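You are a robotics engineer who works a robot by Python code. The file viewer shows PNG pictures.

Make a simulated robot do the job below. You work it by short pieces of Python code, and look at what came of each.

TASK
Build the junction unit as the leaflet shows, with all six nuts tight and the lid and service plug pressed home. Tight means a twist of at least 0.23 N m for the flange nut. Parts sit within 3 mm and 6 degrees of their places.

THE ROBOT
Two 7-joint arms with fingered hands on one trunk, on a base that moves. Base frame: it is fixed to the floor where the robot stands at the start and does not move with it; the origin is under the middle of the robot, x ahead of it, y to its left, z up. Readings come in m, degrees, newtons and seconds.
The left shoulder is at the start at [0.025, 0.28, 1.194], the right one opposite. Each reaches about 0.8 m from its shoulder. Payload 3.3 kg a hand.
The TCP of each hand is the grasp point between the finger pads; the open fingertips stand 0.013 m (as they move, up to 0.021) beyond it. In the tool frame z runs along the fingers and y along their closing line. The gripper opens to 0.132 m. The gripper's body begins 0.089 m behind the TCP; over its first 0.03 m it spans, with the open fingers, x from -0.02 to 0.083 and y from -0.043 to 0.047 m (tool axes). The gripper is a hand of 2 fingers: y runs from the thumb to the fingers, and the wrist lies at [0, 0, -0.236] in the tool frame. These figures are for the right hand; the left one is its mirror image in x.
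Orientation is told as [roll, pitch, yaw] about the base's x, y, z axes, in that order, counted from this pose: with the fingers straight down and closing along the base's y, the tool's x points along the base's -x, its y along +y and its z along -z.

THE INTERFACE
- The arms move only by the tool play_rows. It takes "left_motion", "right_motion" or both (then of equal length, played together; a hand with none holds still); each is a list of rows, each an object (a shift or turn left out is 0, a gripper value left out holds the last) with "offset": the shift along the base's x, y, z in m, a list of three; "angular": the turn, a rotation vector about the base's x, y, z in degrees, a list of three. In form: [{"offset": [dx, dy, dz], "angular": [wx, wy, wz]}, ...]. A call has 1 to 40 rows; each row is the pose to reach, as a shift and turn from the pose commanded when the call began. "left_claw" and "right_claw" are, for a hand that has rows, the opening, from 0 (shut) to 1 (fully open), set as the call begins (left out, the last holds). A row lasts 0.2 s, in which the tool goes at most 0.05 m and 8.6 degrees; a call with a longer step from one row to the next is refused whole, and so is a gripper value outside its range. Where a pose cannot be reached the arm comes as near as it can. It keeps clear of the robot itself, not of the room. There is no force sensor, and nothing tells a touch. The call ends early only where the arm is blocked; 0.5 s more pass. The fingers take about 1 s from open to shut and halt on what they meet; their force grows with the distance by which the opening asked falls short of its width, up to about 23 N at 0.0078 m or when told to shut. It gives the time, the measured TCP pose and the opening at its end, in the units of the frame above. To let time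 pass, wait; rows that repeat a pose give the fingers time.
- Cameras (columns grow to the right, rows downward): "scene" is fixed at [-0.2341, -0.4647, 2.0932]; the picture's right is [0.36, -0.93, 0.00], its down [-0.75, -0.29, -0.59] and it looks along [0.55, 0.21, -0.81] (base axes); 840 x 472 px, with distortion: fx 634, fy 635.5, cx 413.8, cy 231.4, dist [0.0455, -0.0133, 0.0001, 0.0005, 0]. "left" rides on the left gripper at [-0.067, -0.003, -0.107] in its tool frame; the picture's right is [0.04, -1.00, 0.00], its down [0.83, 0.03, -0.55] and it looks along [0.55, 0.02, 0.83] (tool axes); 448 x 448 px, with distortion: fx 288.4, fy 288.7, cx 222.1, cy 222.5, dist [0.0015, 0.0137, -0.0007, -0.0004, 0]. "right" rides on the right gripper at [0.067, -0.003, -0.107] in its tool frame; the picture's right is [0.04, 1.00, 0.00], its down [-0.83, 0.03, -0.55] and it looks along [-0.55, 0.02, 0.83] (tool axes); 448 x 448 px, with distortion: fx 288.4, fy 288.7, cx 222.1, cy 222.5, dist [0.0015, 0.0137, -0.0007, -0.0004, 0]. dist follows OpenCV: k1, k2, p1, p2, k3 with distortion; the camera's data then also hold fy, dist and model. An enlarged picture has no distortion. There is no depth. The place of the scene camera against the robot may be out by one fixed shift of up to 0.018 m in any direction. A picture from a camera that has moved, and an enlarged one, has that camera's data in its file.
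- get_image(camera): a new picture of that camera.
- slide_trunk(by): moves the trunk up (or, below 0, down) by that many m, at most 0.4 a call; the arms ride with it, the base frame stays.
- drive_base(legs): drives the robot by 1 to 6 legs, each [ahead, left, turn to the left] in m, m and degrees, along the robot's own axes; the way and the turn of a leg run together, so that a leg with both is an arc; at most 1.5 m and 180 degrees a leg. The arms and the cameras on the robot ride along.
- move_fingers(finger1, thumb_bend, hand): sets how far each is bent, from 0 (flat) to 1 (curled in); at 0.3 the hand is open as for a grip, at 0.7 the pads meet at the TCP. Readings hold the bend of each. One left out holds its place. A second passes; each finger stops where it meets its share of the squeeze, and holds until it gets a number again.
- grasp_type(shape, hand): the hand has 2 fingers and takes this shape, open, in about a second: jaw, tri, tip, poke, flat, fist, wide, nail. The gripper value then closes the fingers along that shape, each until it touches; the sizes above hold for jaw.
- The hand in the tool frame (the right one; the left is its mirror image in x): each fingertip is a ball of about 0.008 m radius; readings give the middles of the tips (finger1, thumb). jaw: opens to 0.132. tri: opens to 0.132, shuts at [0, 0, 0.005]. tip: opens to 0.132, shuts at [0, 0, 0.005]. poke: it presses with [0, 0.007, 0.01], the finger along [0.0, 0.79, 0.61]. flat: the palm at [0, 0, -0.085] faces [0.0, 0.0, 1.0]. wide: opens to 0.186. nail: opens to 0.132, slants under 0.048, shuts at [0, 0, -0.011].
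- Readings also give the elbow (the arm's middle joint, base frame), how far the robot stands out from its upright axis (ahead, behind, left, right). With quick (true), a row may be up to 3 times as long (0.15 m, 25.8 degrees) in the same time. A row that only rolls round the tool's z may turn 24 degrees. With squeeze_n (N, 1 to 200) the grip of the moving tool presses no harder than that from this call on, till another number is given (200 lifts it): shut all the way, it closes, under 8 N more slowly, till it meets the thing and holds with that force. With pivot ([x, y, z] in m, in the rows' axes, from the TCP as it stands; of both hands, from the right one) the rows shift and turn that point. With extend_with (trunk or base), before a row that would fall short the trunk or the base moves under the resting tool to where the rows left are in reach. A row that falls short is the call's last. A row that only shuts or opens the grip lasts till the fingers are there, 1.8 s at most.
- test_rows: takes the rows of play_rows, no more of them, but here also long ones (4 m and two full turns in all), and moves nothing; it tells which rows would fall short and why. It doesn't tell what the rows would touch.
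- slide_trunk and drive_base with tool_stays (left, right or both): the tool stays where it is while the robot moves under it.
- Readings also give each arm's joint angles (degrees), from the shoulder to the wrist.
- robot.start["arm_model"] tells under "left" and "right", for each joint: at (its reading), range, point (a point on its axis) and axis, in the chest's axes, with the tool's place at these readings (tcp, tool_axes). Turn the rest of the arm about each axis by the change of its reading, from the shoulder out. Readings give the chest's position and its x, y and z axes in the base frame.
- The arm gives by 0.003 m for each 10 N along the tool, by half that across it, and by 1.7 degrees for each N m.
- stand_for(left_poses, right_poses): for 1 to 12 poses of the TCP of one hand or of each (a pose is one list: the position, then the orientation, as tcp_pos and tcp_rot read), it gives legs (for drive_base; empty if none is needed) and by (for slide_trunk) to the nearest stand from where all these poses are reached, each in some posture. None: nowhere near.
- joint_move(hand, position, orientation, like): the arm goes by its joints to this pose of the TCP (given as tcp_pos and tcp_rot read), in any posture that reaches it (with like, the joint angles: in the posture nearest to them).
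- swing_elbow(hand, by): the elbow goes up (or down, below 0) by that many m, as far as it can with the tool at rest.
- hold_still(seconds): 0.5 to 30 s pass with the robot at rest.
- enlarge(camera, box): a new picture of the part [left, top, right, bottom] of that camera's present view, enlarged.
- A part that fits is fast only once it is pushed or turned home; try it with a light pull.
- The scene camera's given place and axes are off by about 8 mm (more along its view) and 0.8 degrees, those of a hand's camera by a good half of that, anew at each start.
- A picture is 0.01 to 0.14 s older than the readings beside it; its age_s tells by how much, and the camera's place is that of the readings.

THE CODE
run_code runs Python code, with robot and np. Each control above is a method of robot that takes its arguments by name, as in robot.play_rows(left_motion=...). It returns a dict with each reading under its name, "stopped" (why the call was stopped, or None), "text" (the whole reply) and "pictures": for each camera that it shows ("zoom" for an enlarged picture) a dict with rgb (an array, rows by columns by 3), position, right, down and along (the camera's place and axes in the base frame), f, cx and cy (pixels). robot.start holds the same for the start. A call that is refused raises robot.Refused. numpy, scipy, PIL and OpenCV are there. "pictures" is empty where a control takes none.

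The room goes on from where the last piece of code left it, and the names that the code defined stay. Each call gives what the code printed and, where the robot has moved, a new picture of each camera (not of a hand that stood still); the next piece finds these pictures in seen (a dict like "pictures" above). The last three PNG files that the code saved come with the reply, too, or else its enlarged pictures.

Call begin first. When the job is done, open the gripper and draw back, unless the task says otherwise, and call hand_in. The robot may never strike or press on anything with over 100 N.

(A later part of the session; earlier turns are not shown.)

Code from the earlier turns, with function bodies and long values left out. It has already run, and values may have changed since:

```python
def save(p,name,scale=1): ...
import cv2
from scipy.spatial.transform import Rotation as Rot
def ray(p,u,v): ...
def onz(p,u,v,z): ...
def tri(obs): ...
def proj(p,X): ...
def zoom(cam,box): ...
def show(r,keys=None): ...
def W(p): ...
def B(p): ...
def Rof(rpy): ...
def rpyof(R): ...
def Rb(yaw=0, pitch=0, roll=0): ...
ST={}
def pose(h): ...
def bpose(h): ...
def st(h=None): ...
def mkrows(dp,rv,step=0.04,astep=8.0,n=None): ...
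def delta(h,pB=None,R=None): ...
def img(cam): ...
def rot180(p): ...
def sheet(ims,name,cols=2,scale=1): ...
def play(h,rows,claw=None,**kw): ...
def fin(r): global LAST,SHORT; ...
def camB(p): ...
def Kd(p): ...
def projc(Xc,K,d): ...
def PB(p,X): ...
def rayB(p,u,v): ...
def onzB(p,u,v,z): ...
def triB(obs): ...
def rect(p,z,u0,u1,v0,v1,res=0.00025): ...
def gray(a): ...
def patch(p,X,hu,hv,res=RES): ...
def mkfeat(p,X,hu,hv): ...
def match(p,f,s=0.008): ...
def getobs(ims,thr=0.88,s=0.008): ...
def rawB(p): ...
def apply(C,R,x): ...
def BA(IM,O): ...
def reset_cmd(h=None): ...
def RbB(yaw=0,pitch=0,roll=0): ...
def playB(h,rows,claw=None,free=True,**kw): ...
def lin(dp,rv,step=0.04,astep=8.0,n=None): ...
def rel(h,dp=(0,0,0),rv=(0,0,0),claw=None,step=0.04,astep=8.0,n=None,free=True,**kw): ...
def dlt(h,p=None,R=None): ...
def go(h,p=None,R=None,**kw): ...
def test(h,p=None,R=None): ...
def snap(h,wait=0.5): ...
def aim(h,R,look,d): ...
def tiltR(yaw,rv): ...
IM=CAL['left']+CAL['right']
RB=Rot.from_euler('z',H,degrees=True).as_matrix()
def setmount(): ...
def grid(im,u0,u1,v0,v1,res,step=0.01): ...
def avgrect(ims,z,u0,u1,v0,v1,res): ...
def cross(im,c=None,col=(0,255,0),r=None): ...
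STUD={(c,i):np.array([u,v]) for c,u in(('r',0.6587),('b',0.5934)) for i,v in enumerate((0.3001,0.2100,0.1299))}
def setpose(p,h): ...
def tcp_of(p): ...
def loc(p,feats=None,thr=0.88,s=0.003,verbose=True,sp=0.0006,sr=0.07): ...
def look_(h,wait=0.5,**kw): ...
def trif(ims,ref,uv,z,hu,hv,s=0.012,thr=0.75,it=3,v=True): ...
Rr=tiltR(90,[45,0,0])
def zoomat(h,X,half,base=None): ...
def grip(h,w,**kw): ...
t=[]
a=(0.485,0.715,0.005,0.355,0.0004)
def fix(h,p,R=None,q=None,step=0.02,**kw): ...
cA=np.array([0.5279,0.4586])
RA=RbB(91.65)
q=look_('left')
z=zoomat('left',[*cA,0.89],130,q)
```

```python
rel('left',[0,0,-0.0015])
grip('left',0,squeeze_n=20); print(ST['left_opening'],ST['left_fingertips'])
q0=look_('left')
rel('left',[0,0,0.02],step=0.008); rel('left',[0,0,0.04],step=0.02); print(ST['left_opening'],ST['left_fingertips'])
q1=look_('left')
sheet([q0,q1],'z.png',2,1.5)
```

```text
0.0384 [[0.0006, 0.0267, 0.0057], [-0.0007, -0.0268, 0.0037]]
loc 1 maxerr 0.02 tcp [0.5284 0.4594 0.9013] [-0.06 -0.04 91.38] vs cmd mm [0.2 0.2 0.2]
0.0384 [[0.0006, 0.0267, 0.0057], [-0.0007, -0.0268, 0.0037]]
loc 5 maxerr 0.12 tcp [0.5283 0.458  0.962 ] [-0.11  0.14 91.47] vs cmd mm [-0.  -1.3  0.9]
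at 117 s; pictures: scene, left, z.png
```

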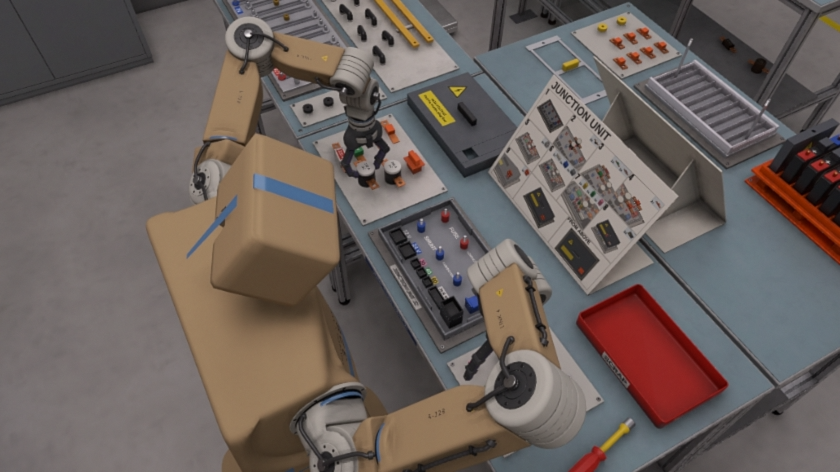

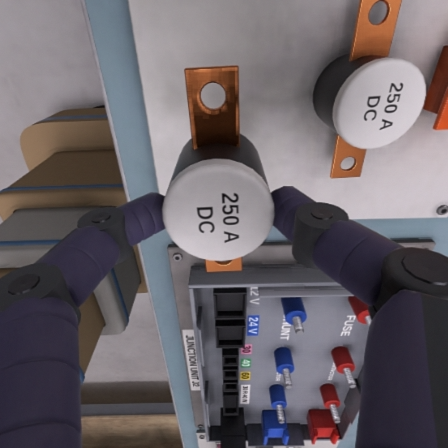

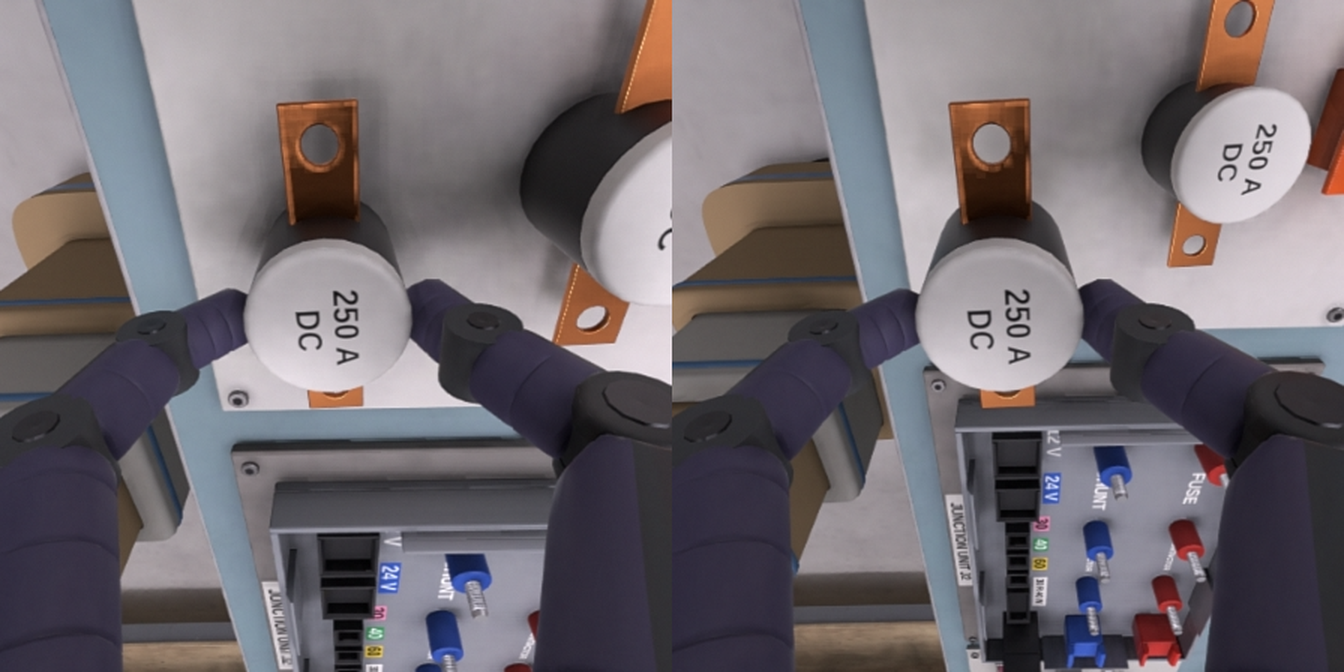

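```python
def circ(im,X,r,a,col=(0,255,0)):
    u0,u1,v0,v1,res=a; im=np.ascontiguousarray(im)
    c=(int(round((v1-X[1])/res*16)),int(round((u1-X[0])/res*16)))
    cv2.circle(im,c,int(round(r/res*16)),col,1,cv2.LINE_AA,4); cv2.circle(im,c,16,col,1,cv2.LINE_AA,4); return im
def area(c,hu,hv,res): return (c[0]-hu,c[0]+hu,c[1]-hv,c[1]+hv,res)
rel('left',[0,0,0.02])
tg=np.array([0.6587,0.170])
go('left',[*tg,0.98],RbB(90),step=0.03)
q=look_('left'); fix('left',[*tg,0.945],RbB(90),q)
q=look_('left'); t,Rt=tcp_of(q)
z1=zoomat('left',[0.6587,0.21,t[2]-0.022],50,q); z2=zoomat('left',[0.6587,0.125,t[2]-0.022],50,q)
out=[]
for z,i in((z1,1),(z2,2)):
    a=area(STUD['r',i],0.016,0.016,0.00007); out.append(grid(circ(rect(z,t[2]-0.022,*a),STUD['r',i],0.0045,a),*a,step=0.005))
sheet([z1,z2]+out,'z.png',4)
```

```text
loc 6 maxerr 0.09 tcp [0.6597 0.1701 0.9793] [-0.01 -0.01 90.02] vs cmd mm [ 0.9  0.1 -0.7]
loc 5 maxerr 0.11 tcp [0.6574 0.1705 0.9461] [ 0.01  0.05 90.  ] vs cmd mm [-0.4  0.6  0.5]
at 123 s; pictures: scene, left, z.png
```

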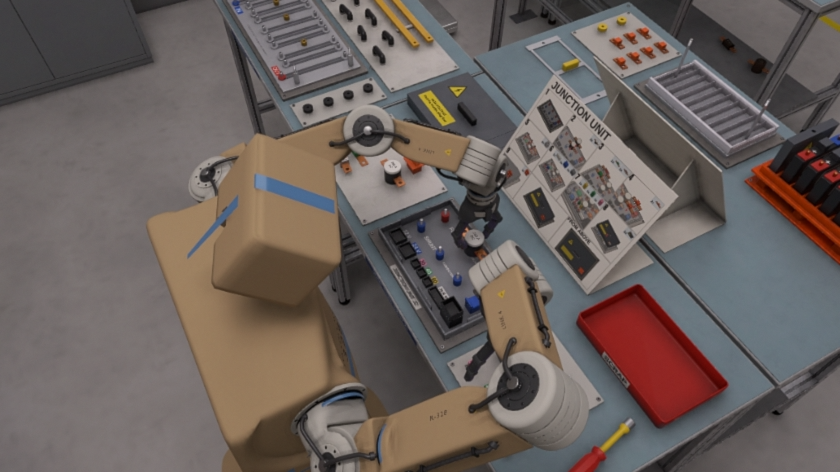

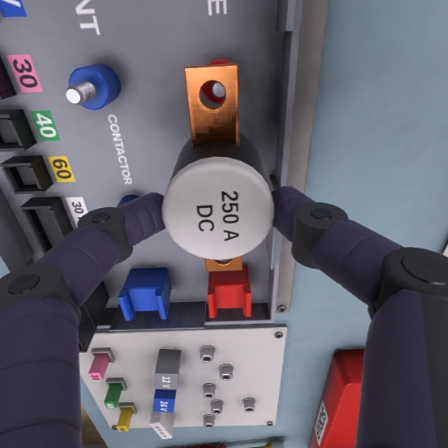

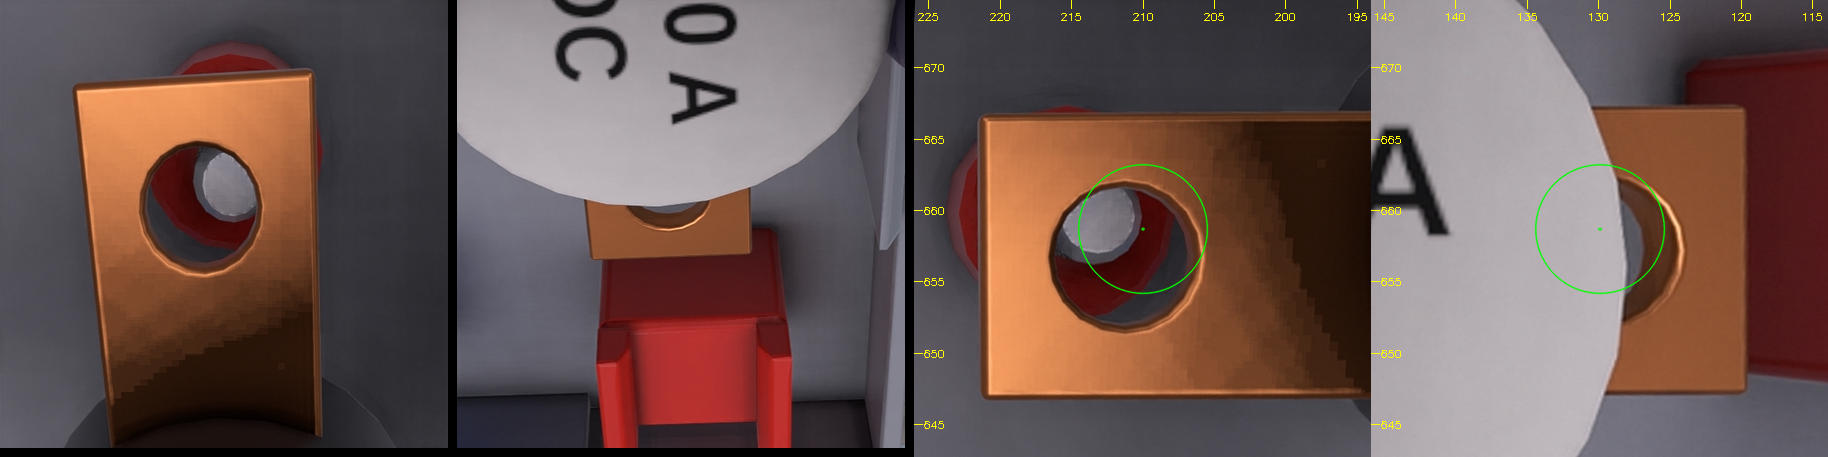

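```python
def holes(h,q,studs,dz,r=0.005,name='z.png',half=50):
    t,_=tcp_of(q); zs_=[];out=[]
    for s in studs:
        z=zoomat(h,[*s,t[2]-dz],half,q); zs_.append(z)
        a=area(s,0.016,0.016,0.00007); out.append(grid(circ(rect(z,t[2]-dz,*a),s,r,a),*a,step=0.005))
    sheet(zs_+out,name,len(studs)*2)
tgt=tg+np.array([0.0004,-0.0005])
fix('left',[*tgt,0.932],RbB(89.8),q,step=0.006); q=look_('left')
d=tgt-tcp_of(q)[0][:2]; print(d)
if np.abs(d).max()<0.0016:
    fix('left',[*tgt,0.920],None,q,step=0.004,free=False); q=look_('left')
holes('left',q,[STUD['r',1],STUD['r',2]],0.021)
```

```text
loc 4 maxerr 0.06 tcp [0.6596 0.1692 0.932 ] [-0.02  0.06 89.99] vs cmd mm [0.1 0.3 0.5]
[-0.0005  0.0003]
loc 4 maxerr 0.11 tcp [0.6596 0.1689 0.92  ] [-0.01  0.03 89.95] vs cmd mm [ 0.7 -0.3  0.5]
at 126 s; pictures: scene, left, z.png
```

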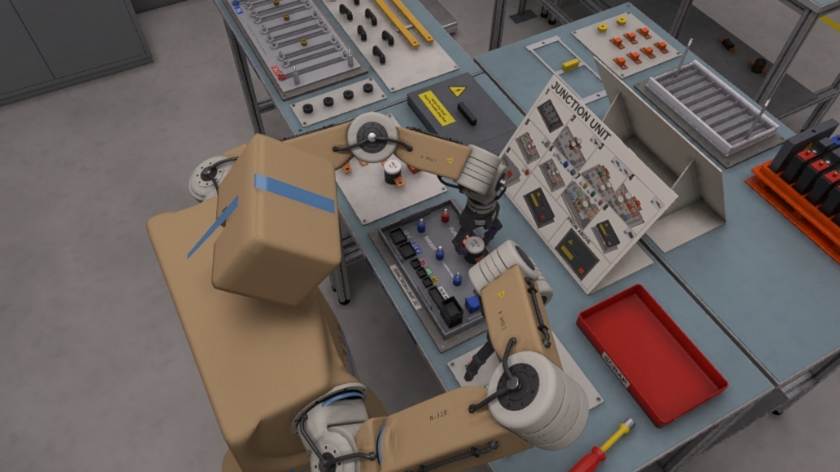

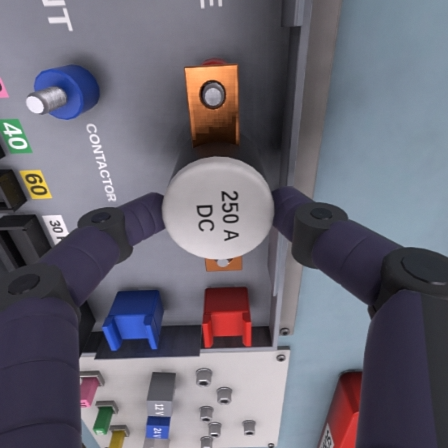

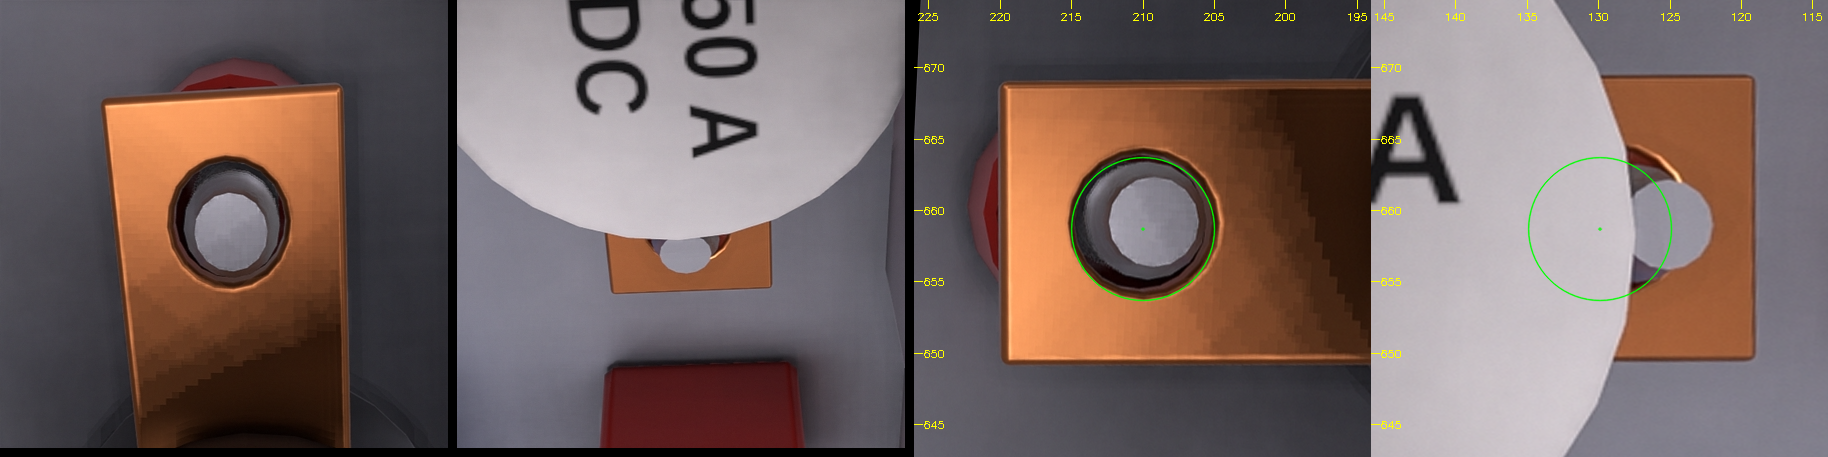

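```python
rel('left',[-0.0005,0.0003,-0.007],step=0.003,free=False); q=look_('left')
rel('left',[0,0,-0.003],step=0.002,free=False); q=look_('left'); qa=q
rel('left',[0,0,-0.0015],step=0.002,free=False); q=look_('left')
sheet([qa,q],'z.png',2,1.5)
```

```text
loc 3 maxerr 0.29 tcp [0.6586 0.1699 0.9135] [-0.04 -0.   89.89] vs cmd mm [0.1 0.3 1. ]
loc 2 maxerr 0.05 tcp [0.6584 0.17   0.9104] [ 0.    0.02 89.96] vs cmd mm [-0.1  0.4  0.9]
loc 2 maxerr 0.06 tcp [0.6582 0.1696 0.9093] [-0.04  0.08 89.97] vs cmd mm [-0.3  0.   1.3]
at 129 s; pictures: scene, left, z.png
```

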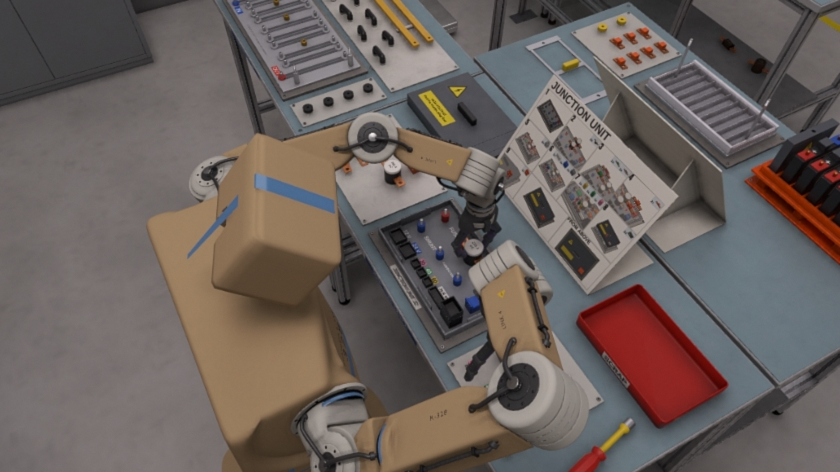

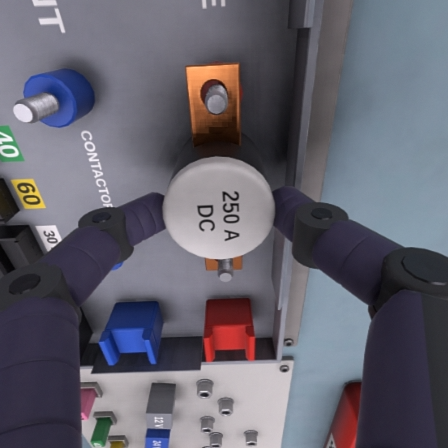

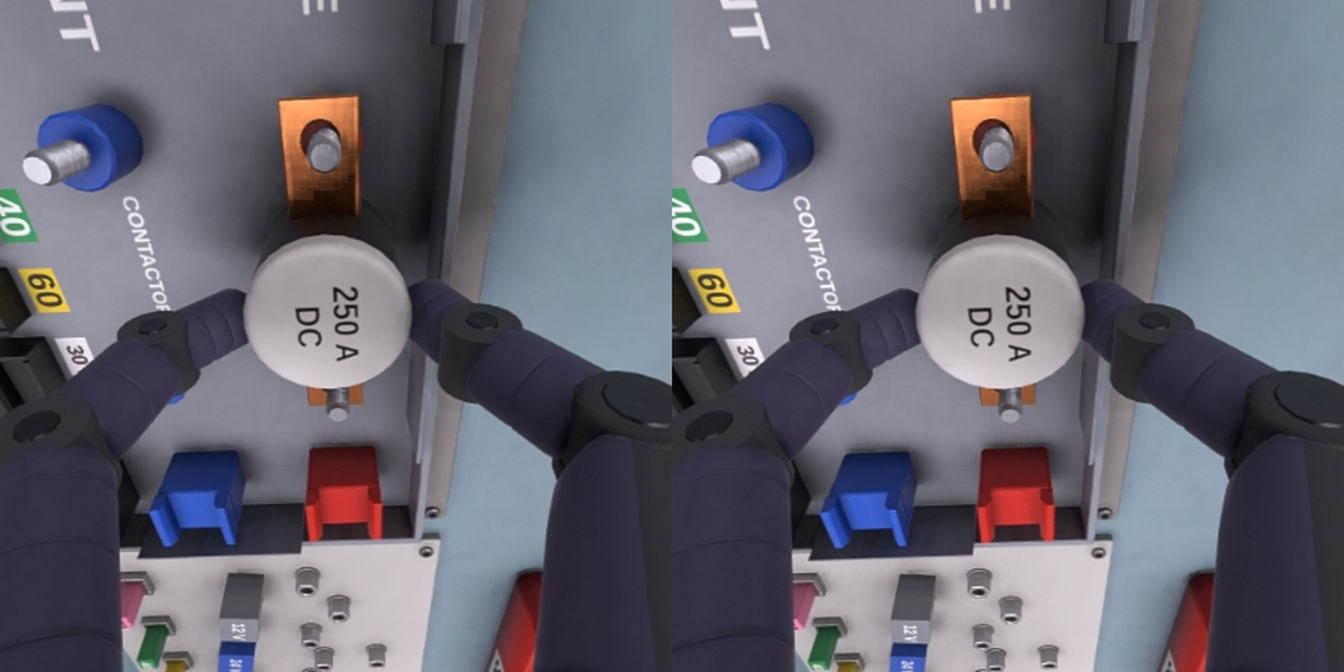

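```python
grip('left',0.054); rel('left',[0,0,0.06],step=0.02)
qc=look_('left')
cB=np.array([0.6107,0.4851])
go('left',[*cB,0.97],RA,claw=0.060/0.132)
fix('left',[*cB,0.925],RA); q=look_('left')
fix('left',[*cB,0.9013],RA,q,step=0.012)
q=look_('left'); sheet([qc,q],'z.png',2,1.5)
```

```text
loc 5 maxerr 0.11 tcp [0.659  0.1691 0.9684] [ 0.05 -0.05 90.03] vs cmd mm [ 0.4 -0.4  0.2]
loc 1 maxerr 0.02 tcp [0.6117 0.4841 0.9236] [ 0.08  0.1  91.87] vs cmd mm [-0.7 -0.6 -0.7]
loc 1 maxerr 0.02 tcp [0.611  0.4856 0.9024] [ 0.05  0.08 91.85] vs cmd mm [-0.4 -0.1  0.5]
at 137 s; pictures: scene, left, z.png
```

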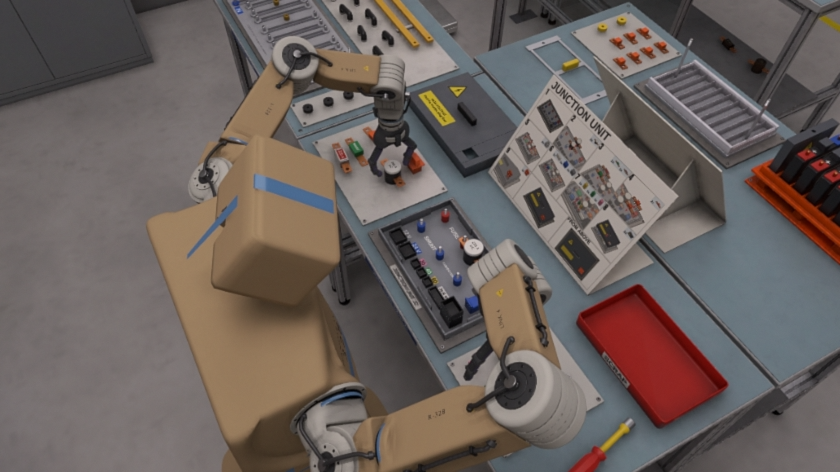

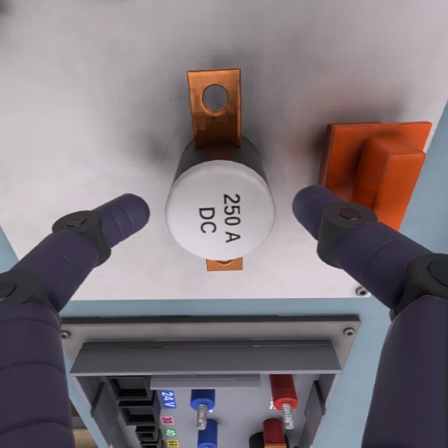

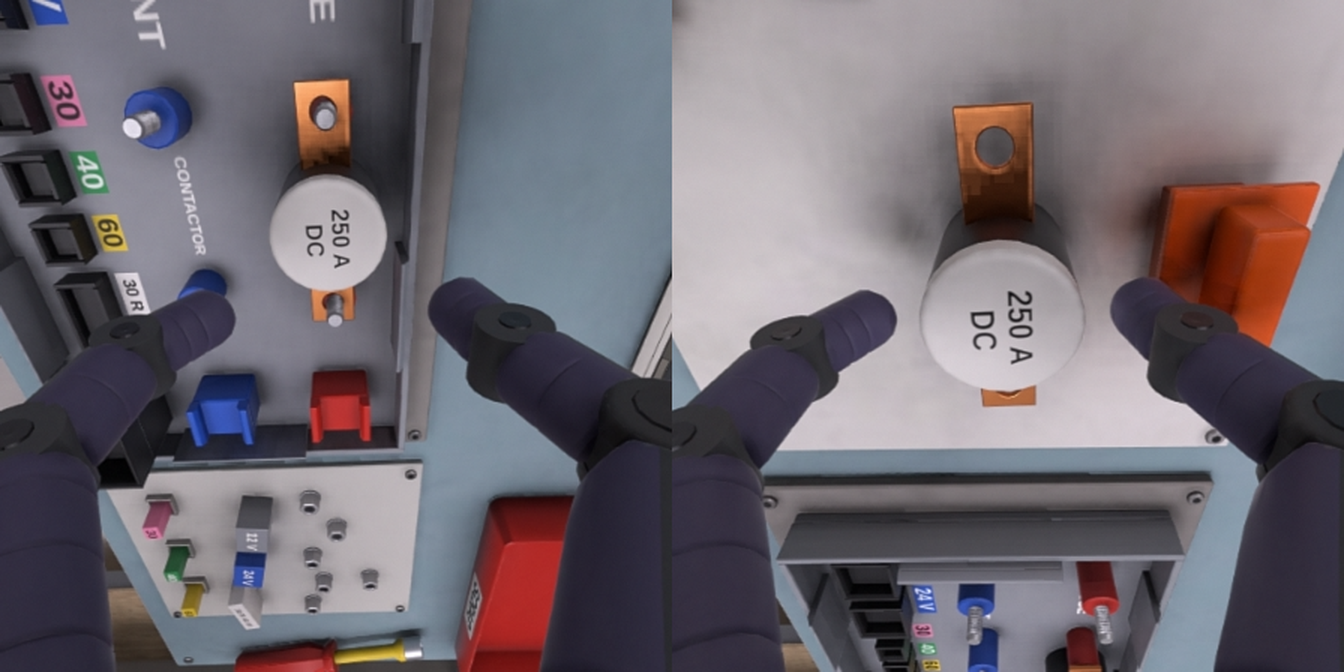

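```python
rel('left',[0,0,0.025]); RB2=RbB(91.65+35)
go('left',None,RB2); q=look_('left')
fix('left',[*cB,0.9013],RB2,q,step=0.012); q=look_('left')
fix('left',[*cB,0.9013],RB2,q,step=0.012)
grip('left',0,squeeze_n=20); print(ST['left_opening'],ST['left_fingertips'])
q0=look_('left')
rel('left',[0,0,0.02],step=0.008); rel('left',[0,0,0.06],step=0.02); print(ST['left_opening'])
tg=np.array([0.5934,0.170])
go('left',[*tg,0.985],RbB(125),step=0.03)
q=look_('left'); fix('left',[*tg,0.945],RbB(125),q,step=0.012)
q=look_('left'); holes('left',q,[STUD['b',1],STUD['b',2]],0.021)
```

```text
loc 0  tcp [0.6119 0.4854 0.9262] [  0.04  -0.04 126.49] vs cmd mm [ 0.6 -0.3 -0.6]
loc 0  tcp [0.61   0.4845 0.9021] [ -0.01   0.03 126.57] vs cmd mm [-0.2 -0.9  0.1]
0.039 [[-0.0005, 0.0269, 0.0052], [0.0004, -0.0266, 0.0048]]
loc 0  tcp [0.6115 0.4849 0.9009] [  0.06   0.1  126.55] vs cmd mm [ 0.6 -1.1 -0.3]
0.0389
loc 8 maxerr 0.08 tcp [0.5932 0.1714 0.9844] [ -0.04   0.03 125.11] vs cmd mm [-0.2  1.2 -0.5]
loc 7 maxerr 0.40 tcp [0.593  0.1699 0.9456] [ -0.05   0.07 125.11] vs cmd mm [-0.5  1.   0.1]
at 153 s; pictures: scene, left, z.png
```

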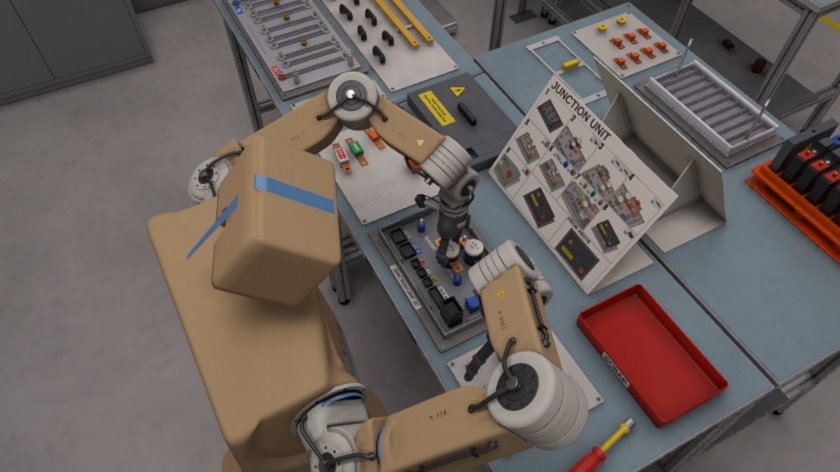

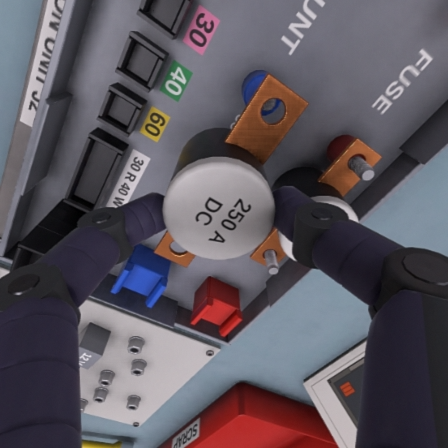

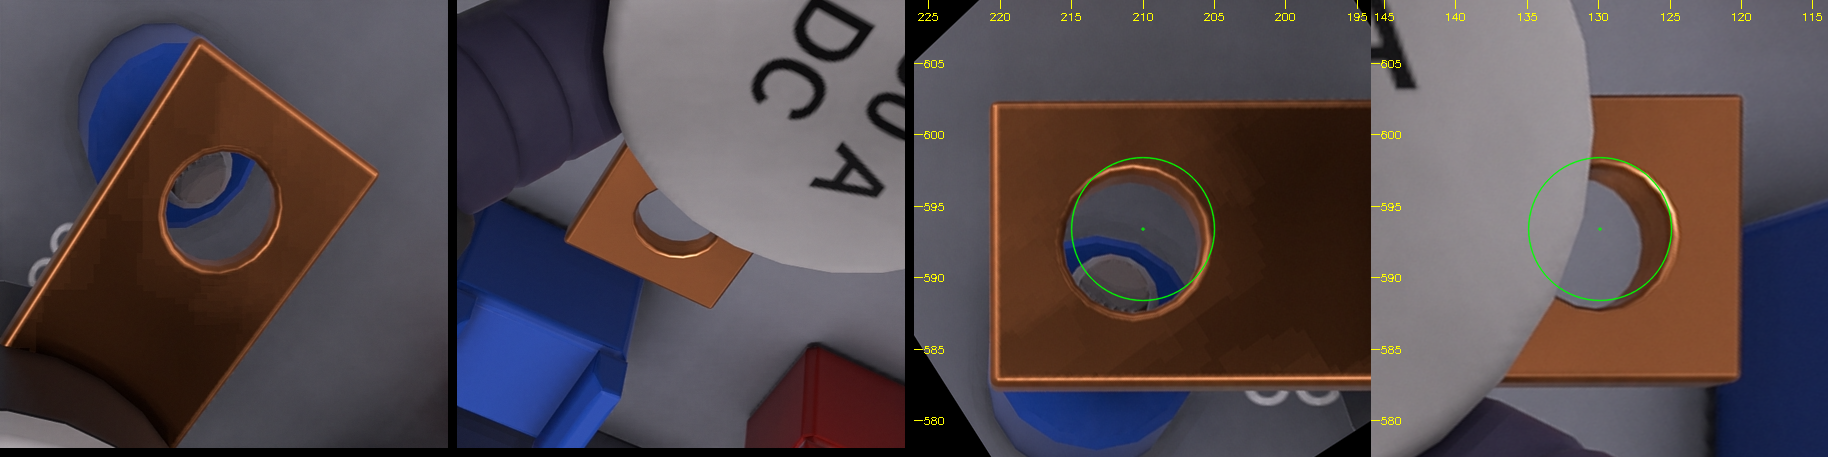

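```python
tgt=np.array([0.5938,0.1695])
def lower(h,tgt,zs,q,R=None,tol=0.0012):
    for z in zs:
        fix(h,[*tgt,z],R,q,step=0.004,free=False); q=look_(h)
        d=tgt-tcp_of(q)[0][:2]
        if np.abs(d).max()>tol: print('off by',d); break
    return q
q=lower('left',tgt,[0.932,0.921],q,RbB(124.8))
holes('left',q,[STUD['b',1],STUD['b',2]],0.021)
```

```text
loc 4 maxerr 0.12 tcp [0.5948 0.1686 0.9326] [ -0.01  -0.03 124.61] vs cmd mm [0.6 0.2 0.7]
loc 3 maxerr 0.04 tcp [0.5932 0.169  0.9202] [  0.01  -0.03 124.61] vs cmd mm [-0.  -0.3 -0. ]
at 156 s; pictures: scene, left, z.png
```

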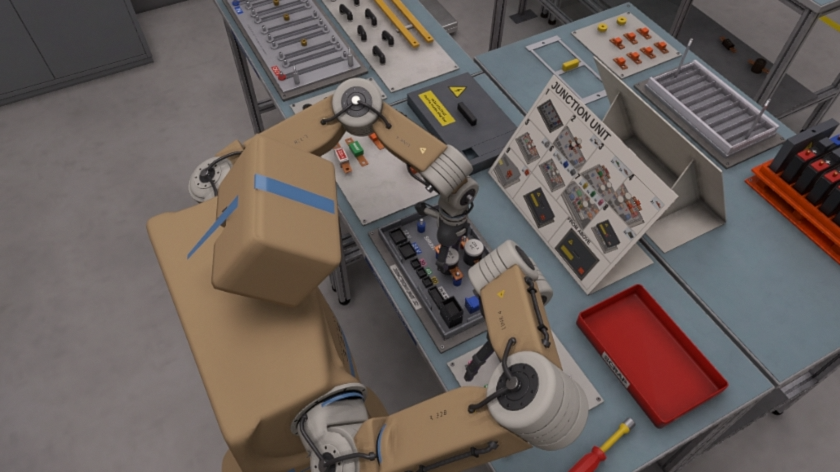

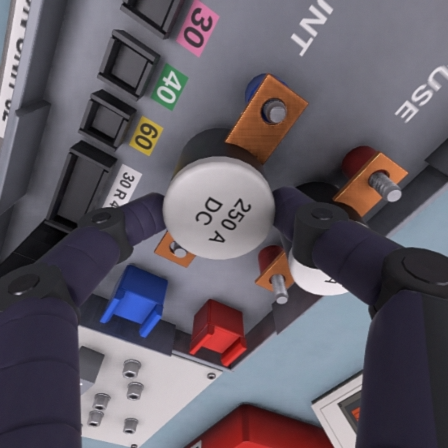

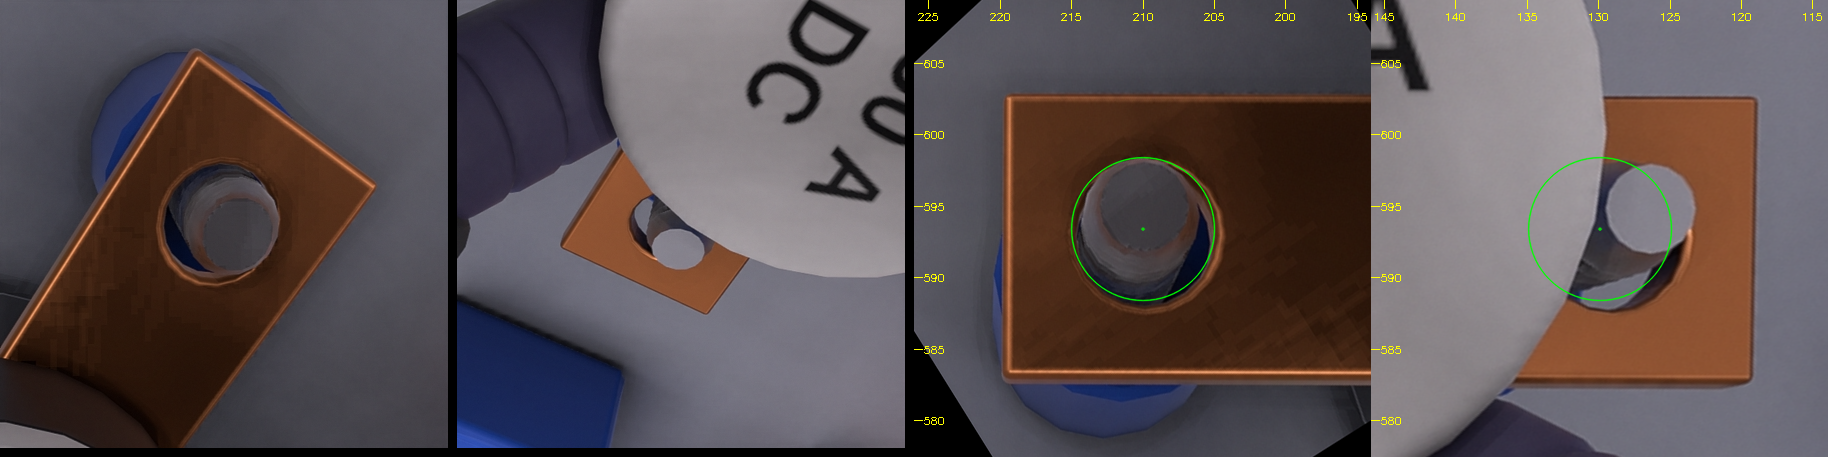

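```python
q=lower('left',tgt+[0,0.0002],[0.913,0.9087],q)
grip('left',0.052); rel('left',[0,0,0.06],step=0.02)
qc=look_('left')
LT2=[]
for p,R in [([0.56,0.63,0.97],RbB(90)),([0.65,0.65,0.97],RbB(90)),([0.60,0.60,0.99],RbB(90)),([0.54,0.61,0.97],RbB(170)),([0.62,0.62,0.97],RbB(170)),([0.66,0.62,0.97],RbB(20)),([0.58,0.61,0.97],RbB(20))]:
    t=test('left',p,R)
    if 'every' not in t: print(p,t[:100]); continue
    go('left',p,R,claw=1); LT2.append(look_('left',verbose=False))
sheet([qc]+LT2,'cal.png',4)
a=(0.49,0.71,0.54,0.70,0.0003)
sheet([grid(avgrect(LT2,z,*a),*a) for z in (0.859,0.868,0.876)],'cal2.png',3)
```

```text
loc 3 maxerr 0.05 tcp [0.5943 0.1698 0.9136] [  0.05   0.03 124.58] vs cmd mm [ 0.5 -0.3  0.6]
loc 3 maxerr 0.03 tcp [0.5937 0.1702 0.9093] [ -0.01  -0.02 124.62] vs cmd mm [0.4 0.2 1.3]
loc 7 maxerr 0.35 tcp [0.5943 0.1692 0.9681] [  0.02   0.   124.6 ] vs cmd mm [ 1.  -0.7  0. ]
[0.65, 0.65, 0.97] left hand would fall short: row 2, 3 (row 2: joint 3, 5 at its end (1 is at the shoulder); short by 
[0.62, 0.62, 0.97] left hand would fall short: row 3 (row 3: joint 3, 5 at its end (1 is at the shoulder); short by 0.0
[0.66, 0.62, 0.97] left hand would fall short: row 13, 14, 15, 16, 17, 18, 19 (row 13: joint 3 at its end (1 is at the
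at 174 s; pictures: scene, left, cal.png, cal2.png
```

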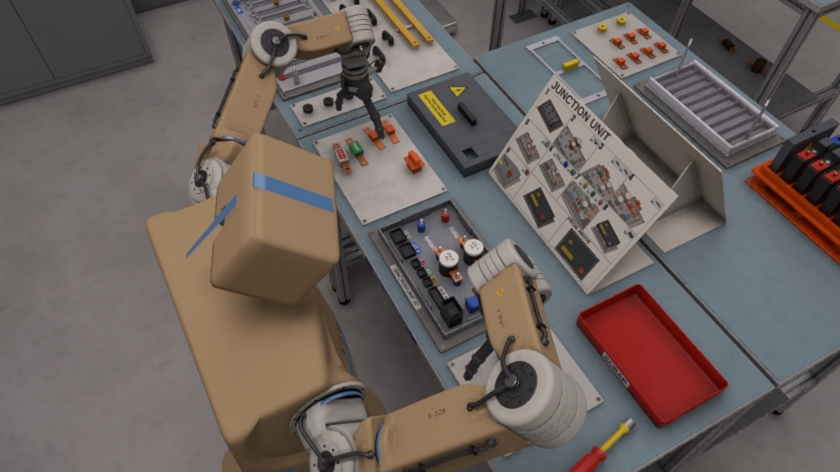

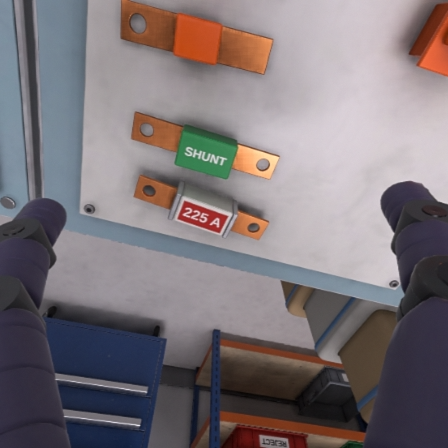

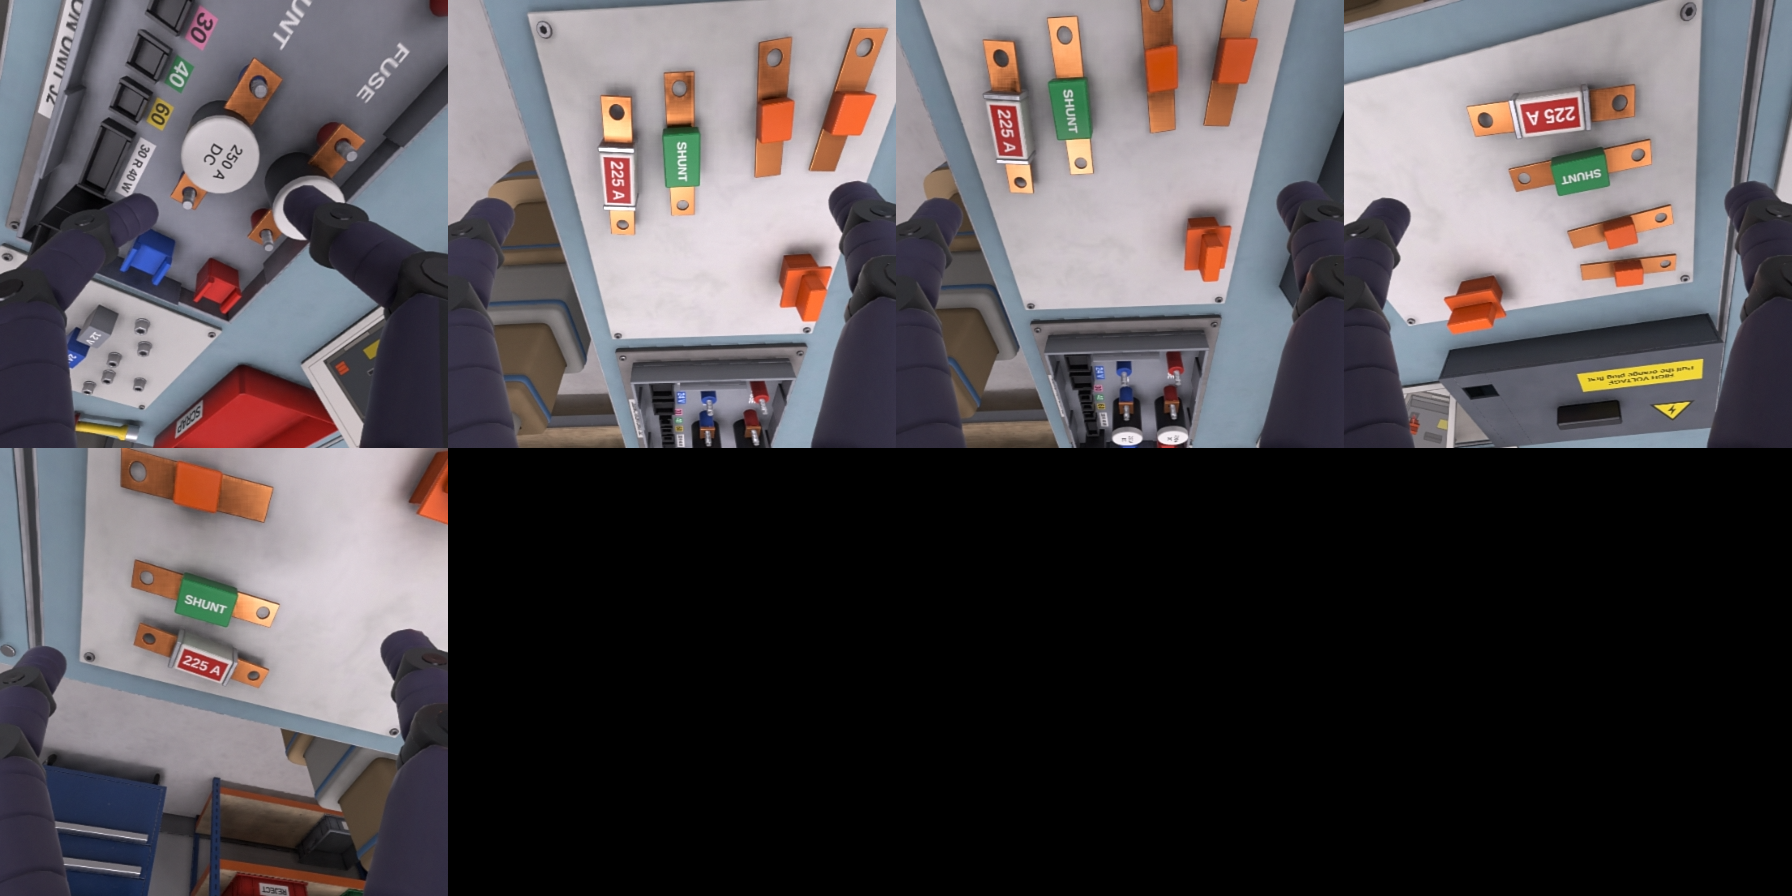

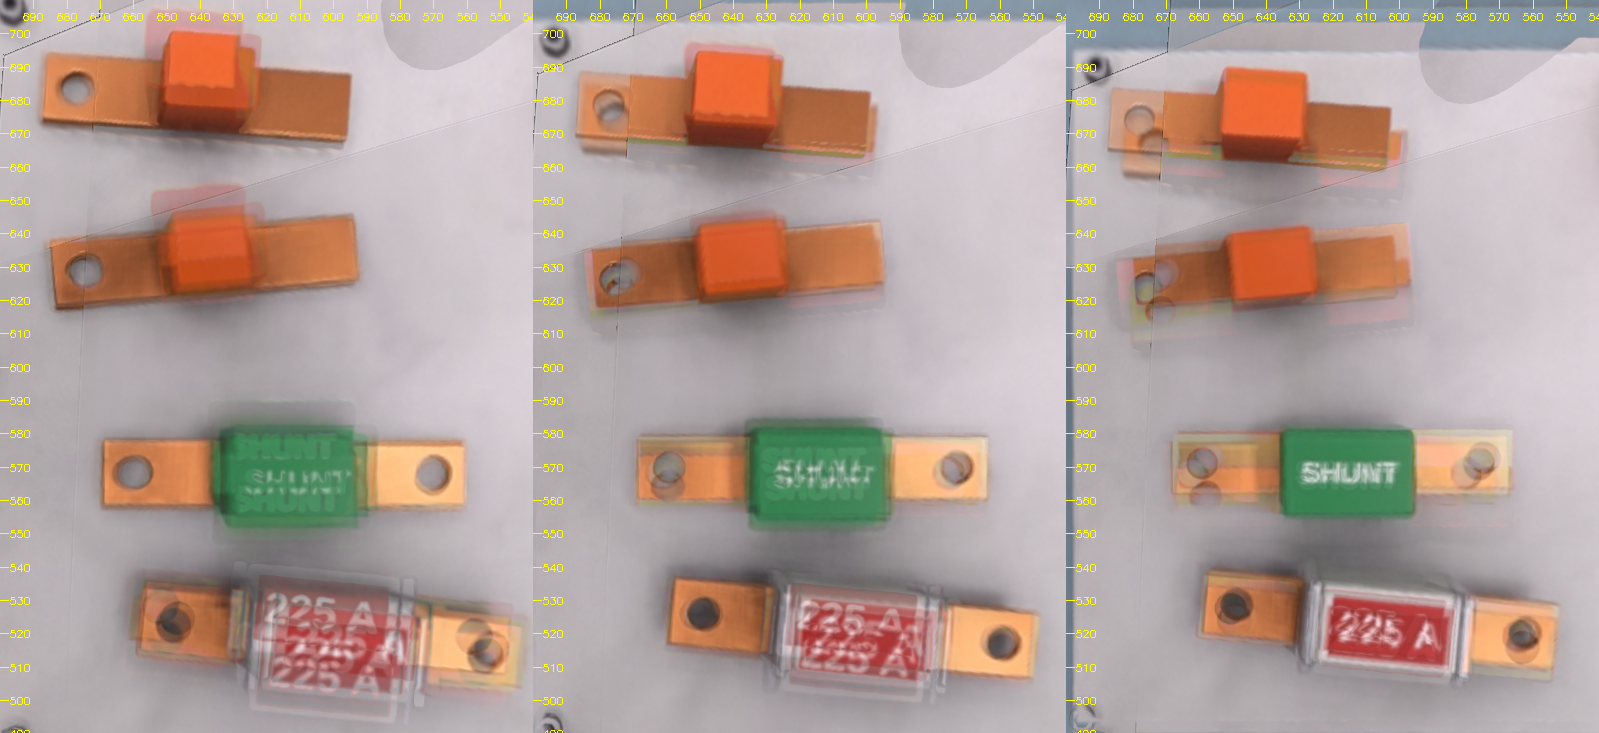

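```python
print(trif(LT2,LT2[0],(235,161),0.877,0.006,0.014), trif(LT2,LT2[0],(171,180),0.879,0.008,0.016))
cS=np.array([0.5681,0.6151])
for yw in (0,180): print(test('left',[*cS,0.874],RbB(yw)))
go('left',[*cS,0.93],RbB(0),claw=0.056/0.132); q=look_('left')
fix('left',[*cS,0.895],RbB(0),q,step=0.015); q=look_('left')
a=area(cS,0.03,0.06,0.00015); save(grid(circ(rect(q,0.877,*a),cS,0.013,a),*a),'z.png')
```

```text
[0.569  0.6163 0.878 ] [0.43, 0.9, 0.98, 0.6]
[0.5232 0.6058 0.8817] [0.46, 0.84, 0.93, 0.55]
[0.569  0.6163 0.878 ] [0.5232 0.6058 0.8817]
every row is in reach
every row is in reach
loc 0  tcp [0.5686 0.6143 0.9307] [0.1  0.05 0.17] vs cmd mm [ 0.5 -0.8  0.6]
loc 0  tcp [0.5682 0.6156 0.8959] [-0.22 -0.18  0.02] vs cmd mm [ 0.6 -0.3  1.5]
at 177 s; pictures: scene, left, z.png
```

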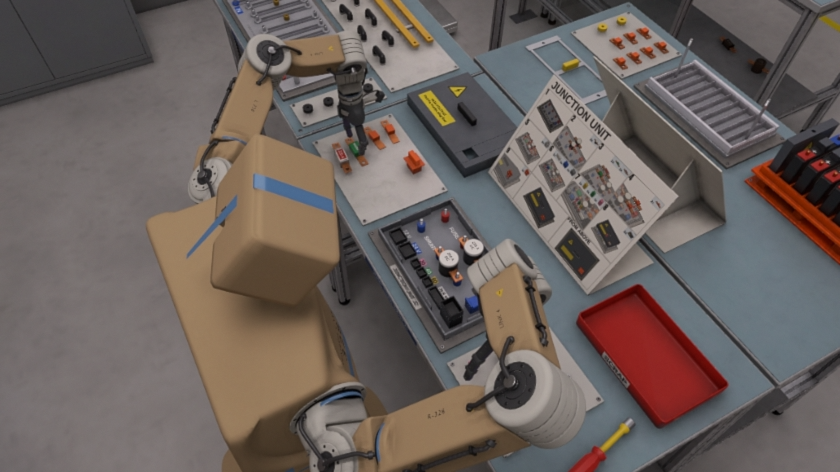

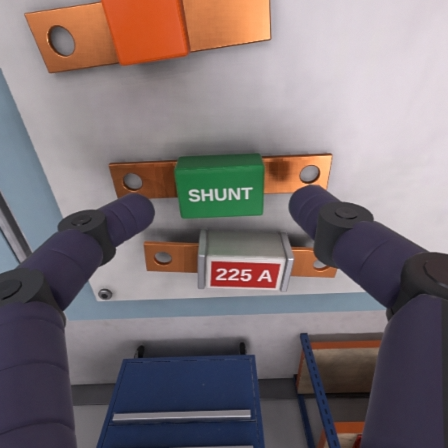

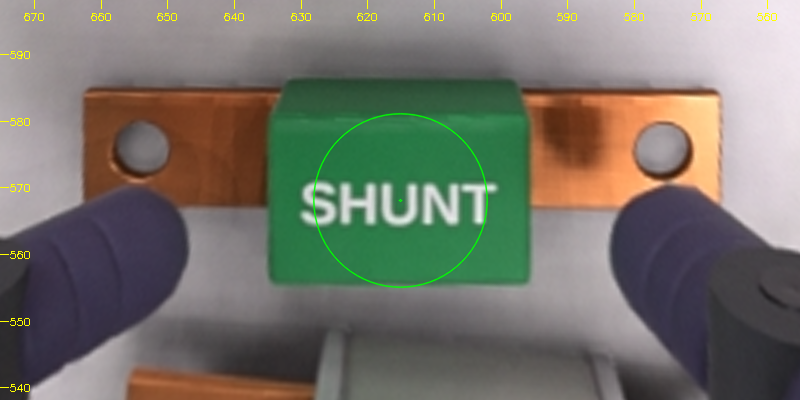

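```python
fix('left',[*cS,0.8755],RbB(0),q,step=0.008); q=look_('left')
grip('left',0,squeeze_n=12); print(ST['left_opening'])
q0=look_('left')
rel('left',[0,0,0.035],step=0.01); q1=look_('left')
if ST['left_opening']>0.03:
    rel('left',[0.0,-0.145,0],step=0.03); q=look_('left')
    fix('left',[0.568,0.47,tcp_of(q0)[0][2]+0.003],RbB(0),q,step=0.008); q=look_('left')
    fix('left',[0.568,0.47,tcp_of(q0)[0][2]-0.0005],None,q,step=0.002,free=False); q2=look_('left')
    grip('left',0.054); rel('left',[0,0,0.045],step=0.02); q3=look_('left')
    go('left',[0.568,0.47,0.92],RbB(90),claw=0.042/0.132); q=look_('left')
    sheet([q0,q1,q2,q3],'z2.png',4)
    a=area([0.568,0.47],0.03,0.06,0.00015); sheet([grid(rect(k,z,*a),*a) for k in (q3,q) for z in(0.859,0.878)],'z.png',2)
```

```text
loc 0  tcp [0.5679 0.6147 0.8739] [ 0.04  0.34 -0.49] vs cmd mm [ 0.4 -0.7 -0. ]
0.035
loc 0  tcp [0.5678 0.6148 0.8737] [ 0.05  0.34 -0.48] vs cmd mm [ 0.3 -0.7 -0.2]
loc 0  tcp [0.5673 0.615  0.9083] [-0.03  0.33 -0.46] vs cmd mm [-0.2 -0.5 -0.5]
loc 0  tcp [0.5686 0.4705 0.9103] [ 0.    0.36 -0.44] vs cmd mm [0.8 0.1 1.3]
loc 0  tcp [0.5667 0.4695 0.8765] [ 0.12 -0.19  0.09] vs cmd mm [-0.5 -0.3  1. ]
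loc 0  tcp [0.5685 0.47   0.875 ] [-0.02 -0.23  0.01] vs cmd mm [ 0.  -0.2  2.8]
loc 0  tcp [0.5689 0.4694 0.9182] [ 0.17 -0.16  0.1 ] vs cmd mm [ 0.4 -0.8  1.1]
loc 2 maxerr 0.03 tcp [0.5679 0.4687 0.9201] [ 0.16 -0.11 90.21] vs cmd mm [-0.1 -1.3  0.1]
at 194 s; pictures: scene, left, z2.png, z.png
```

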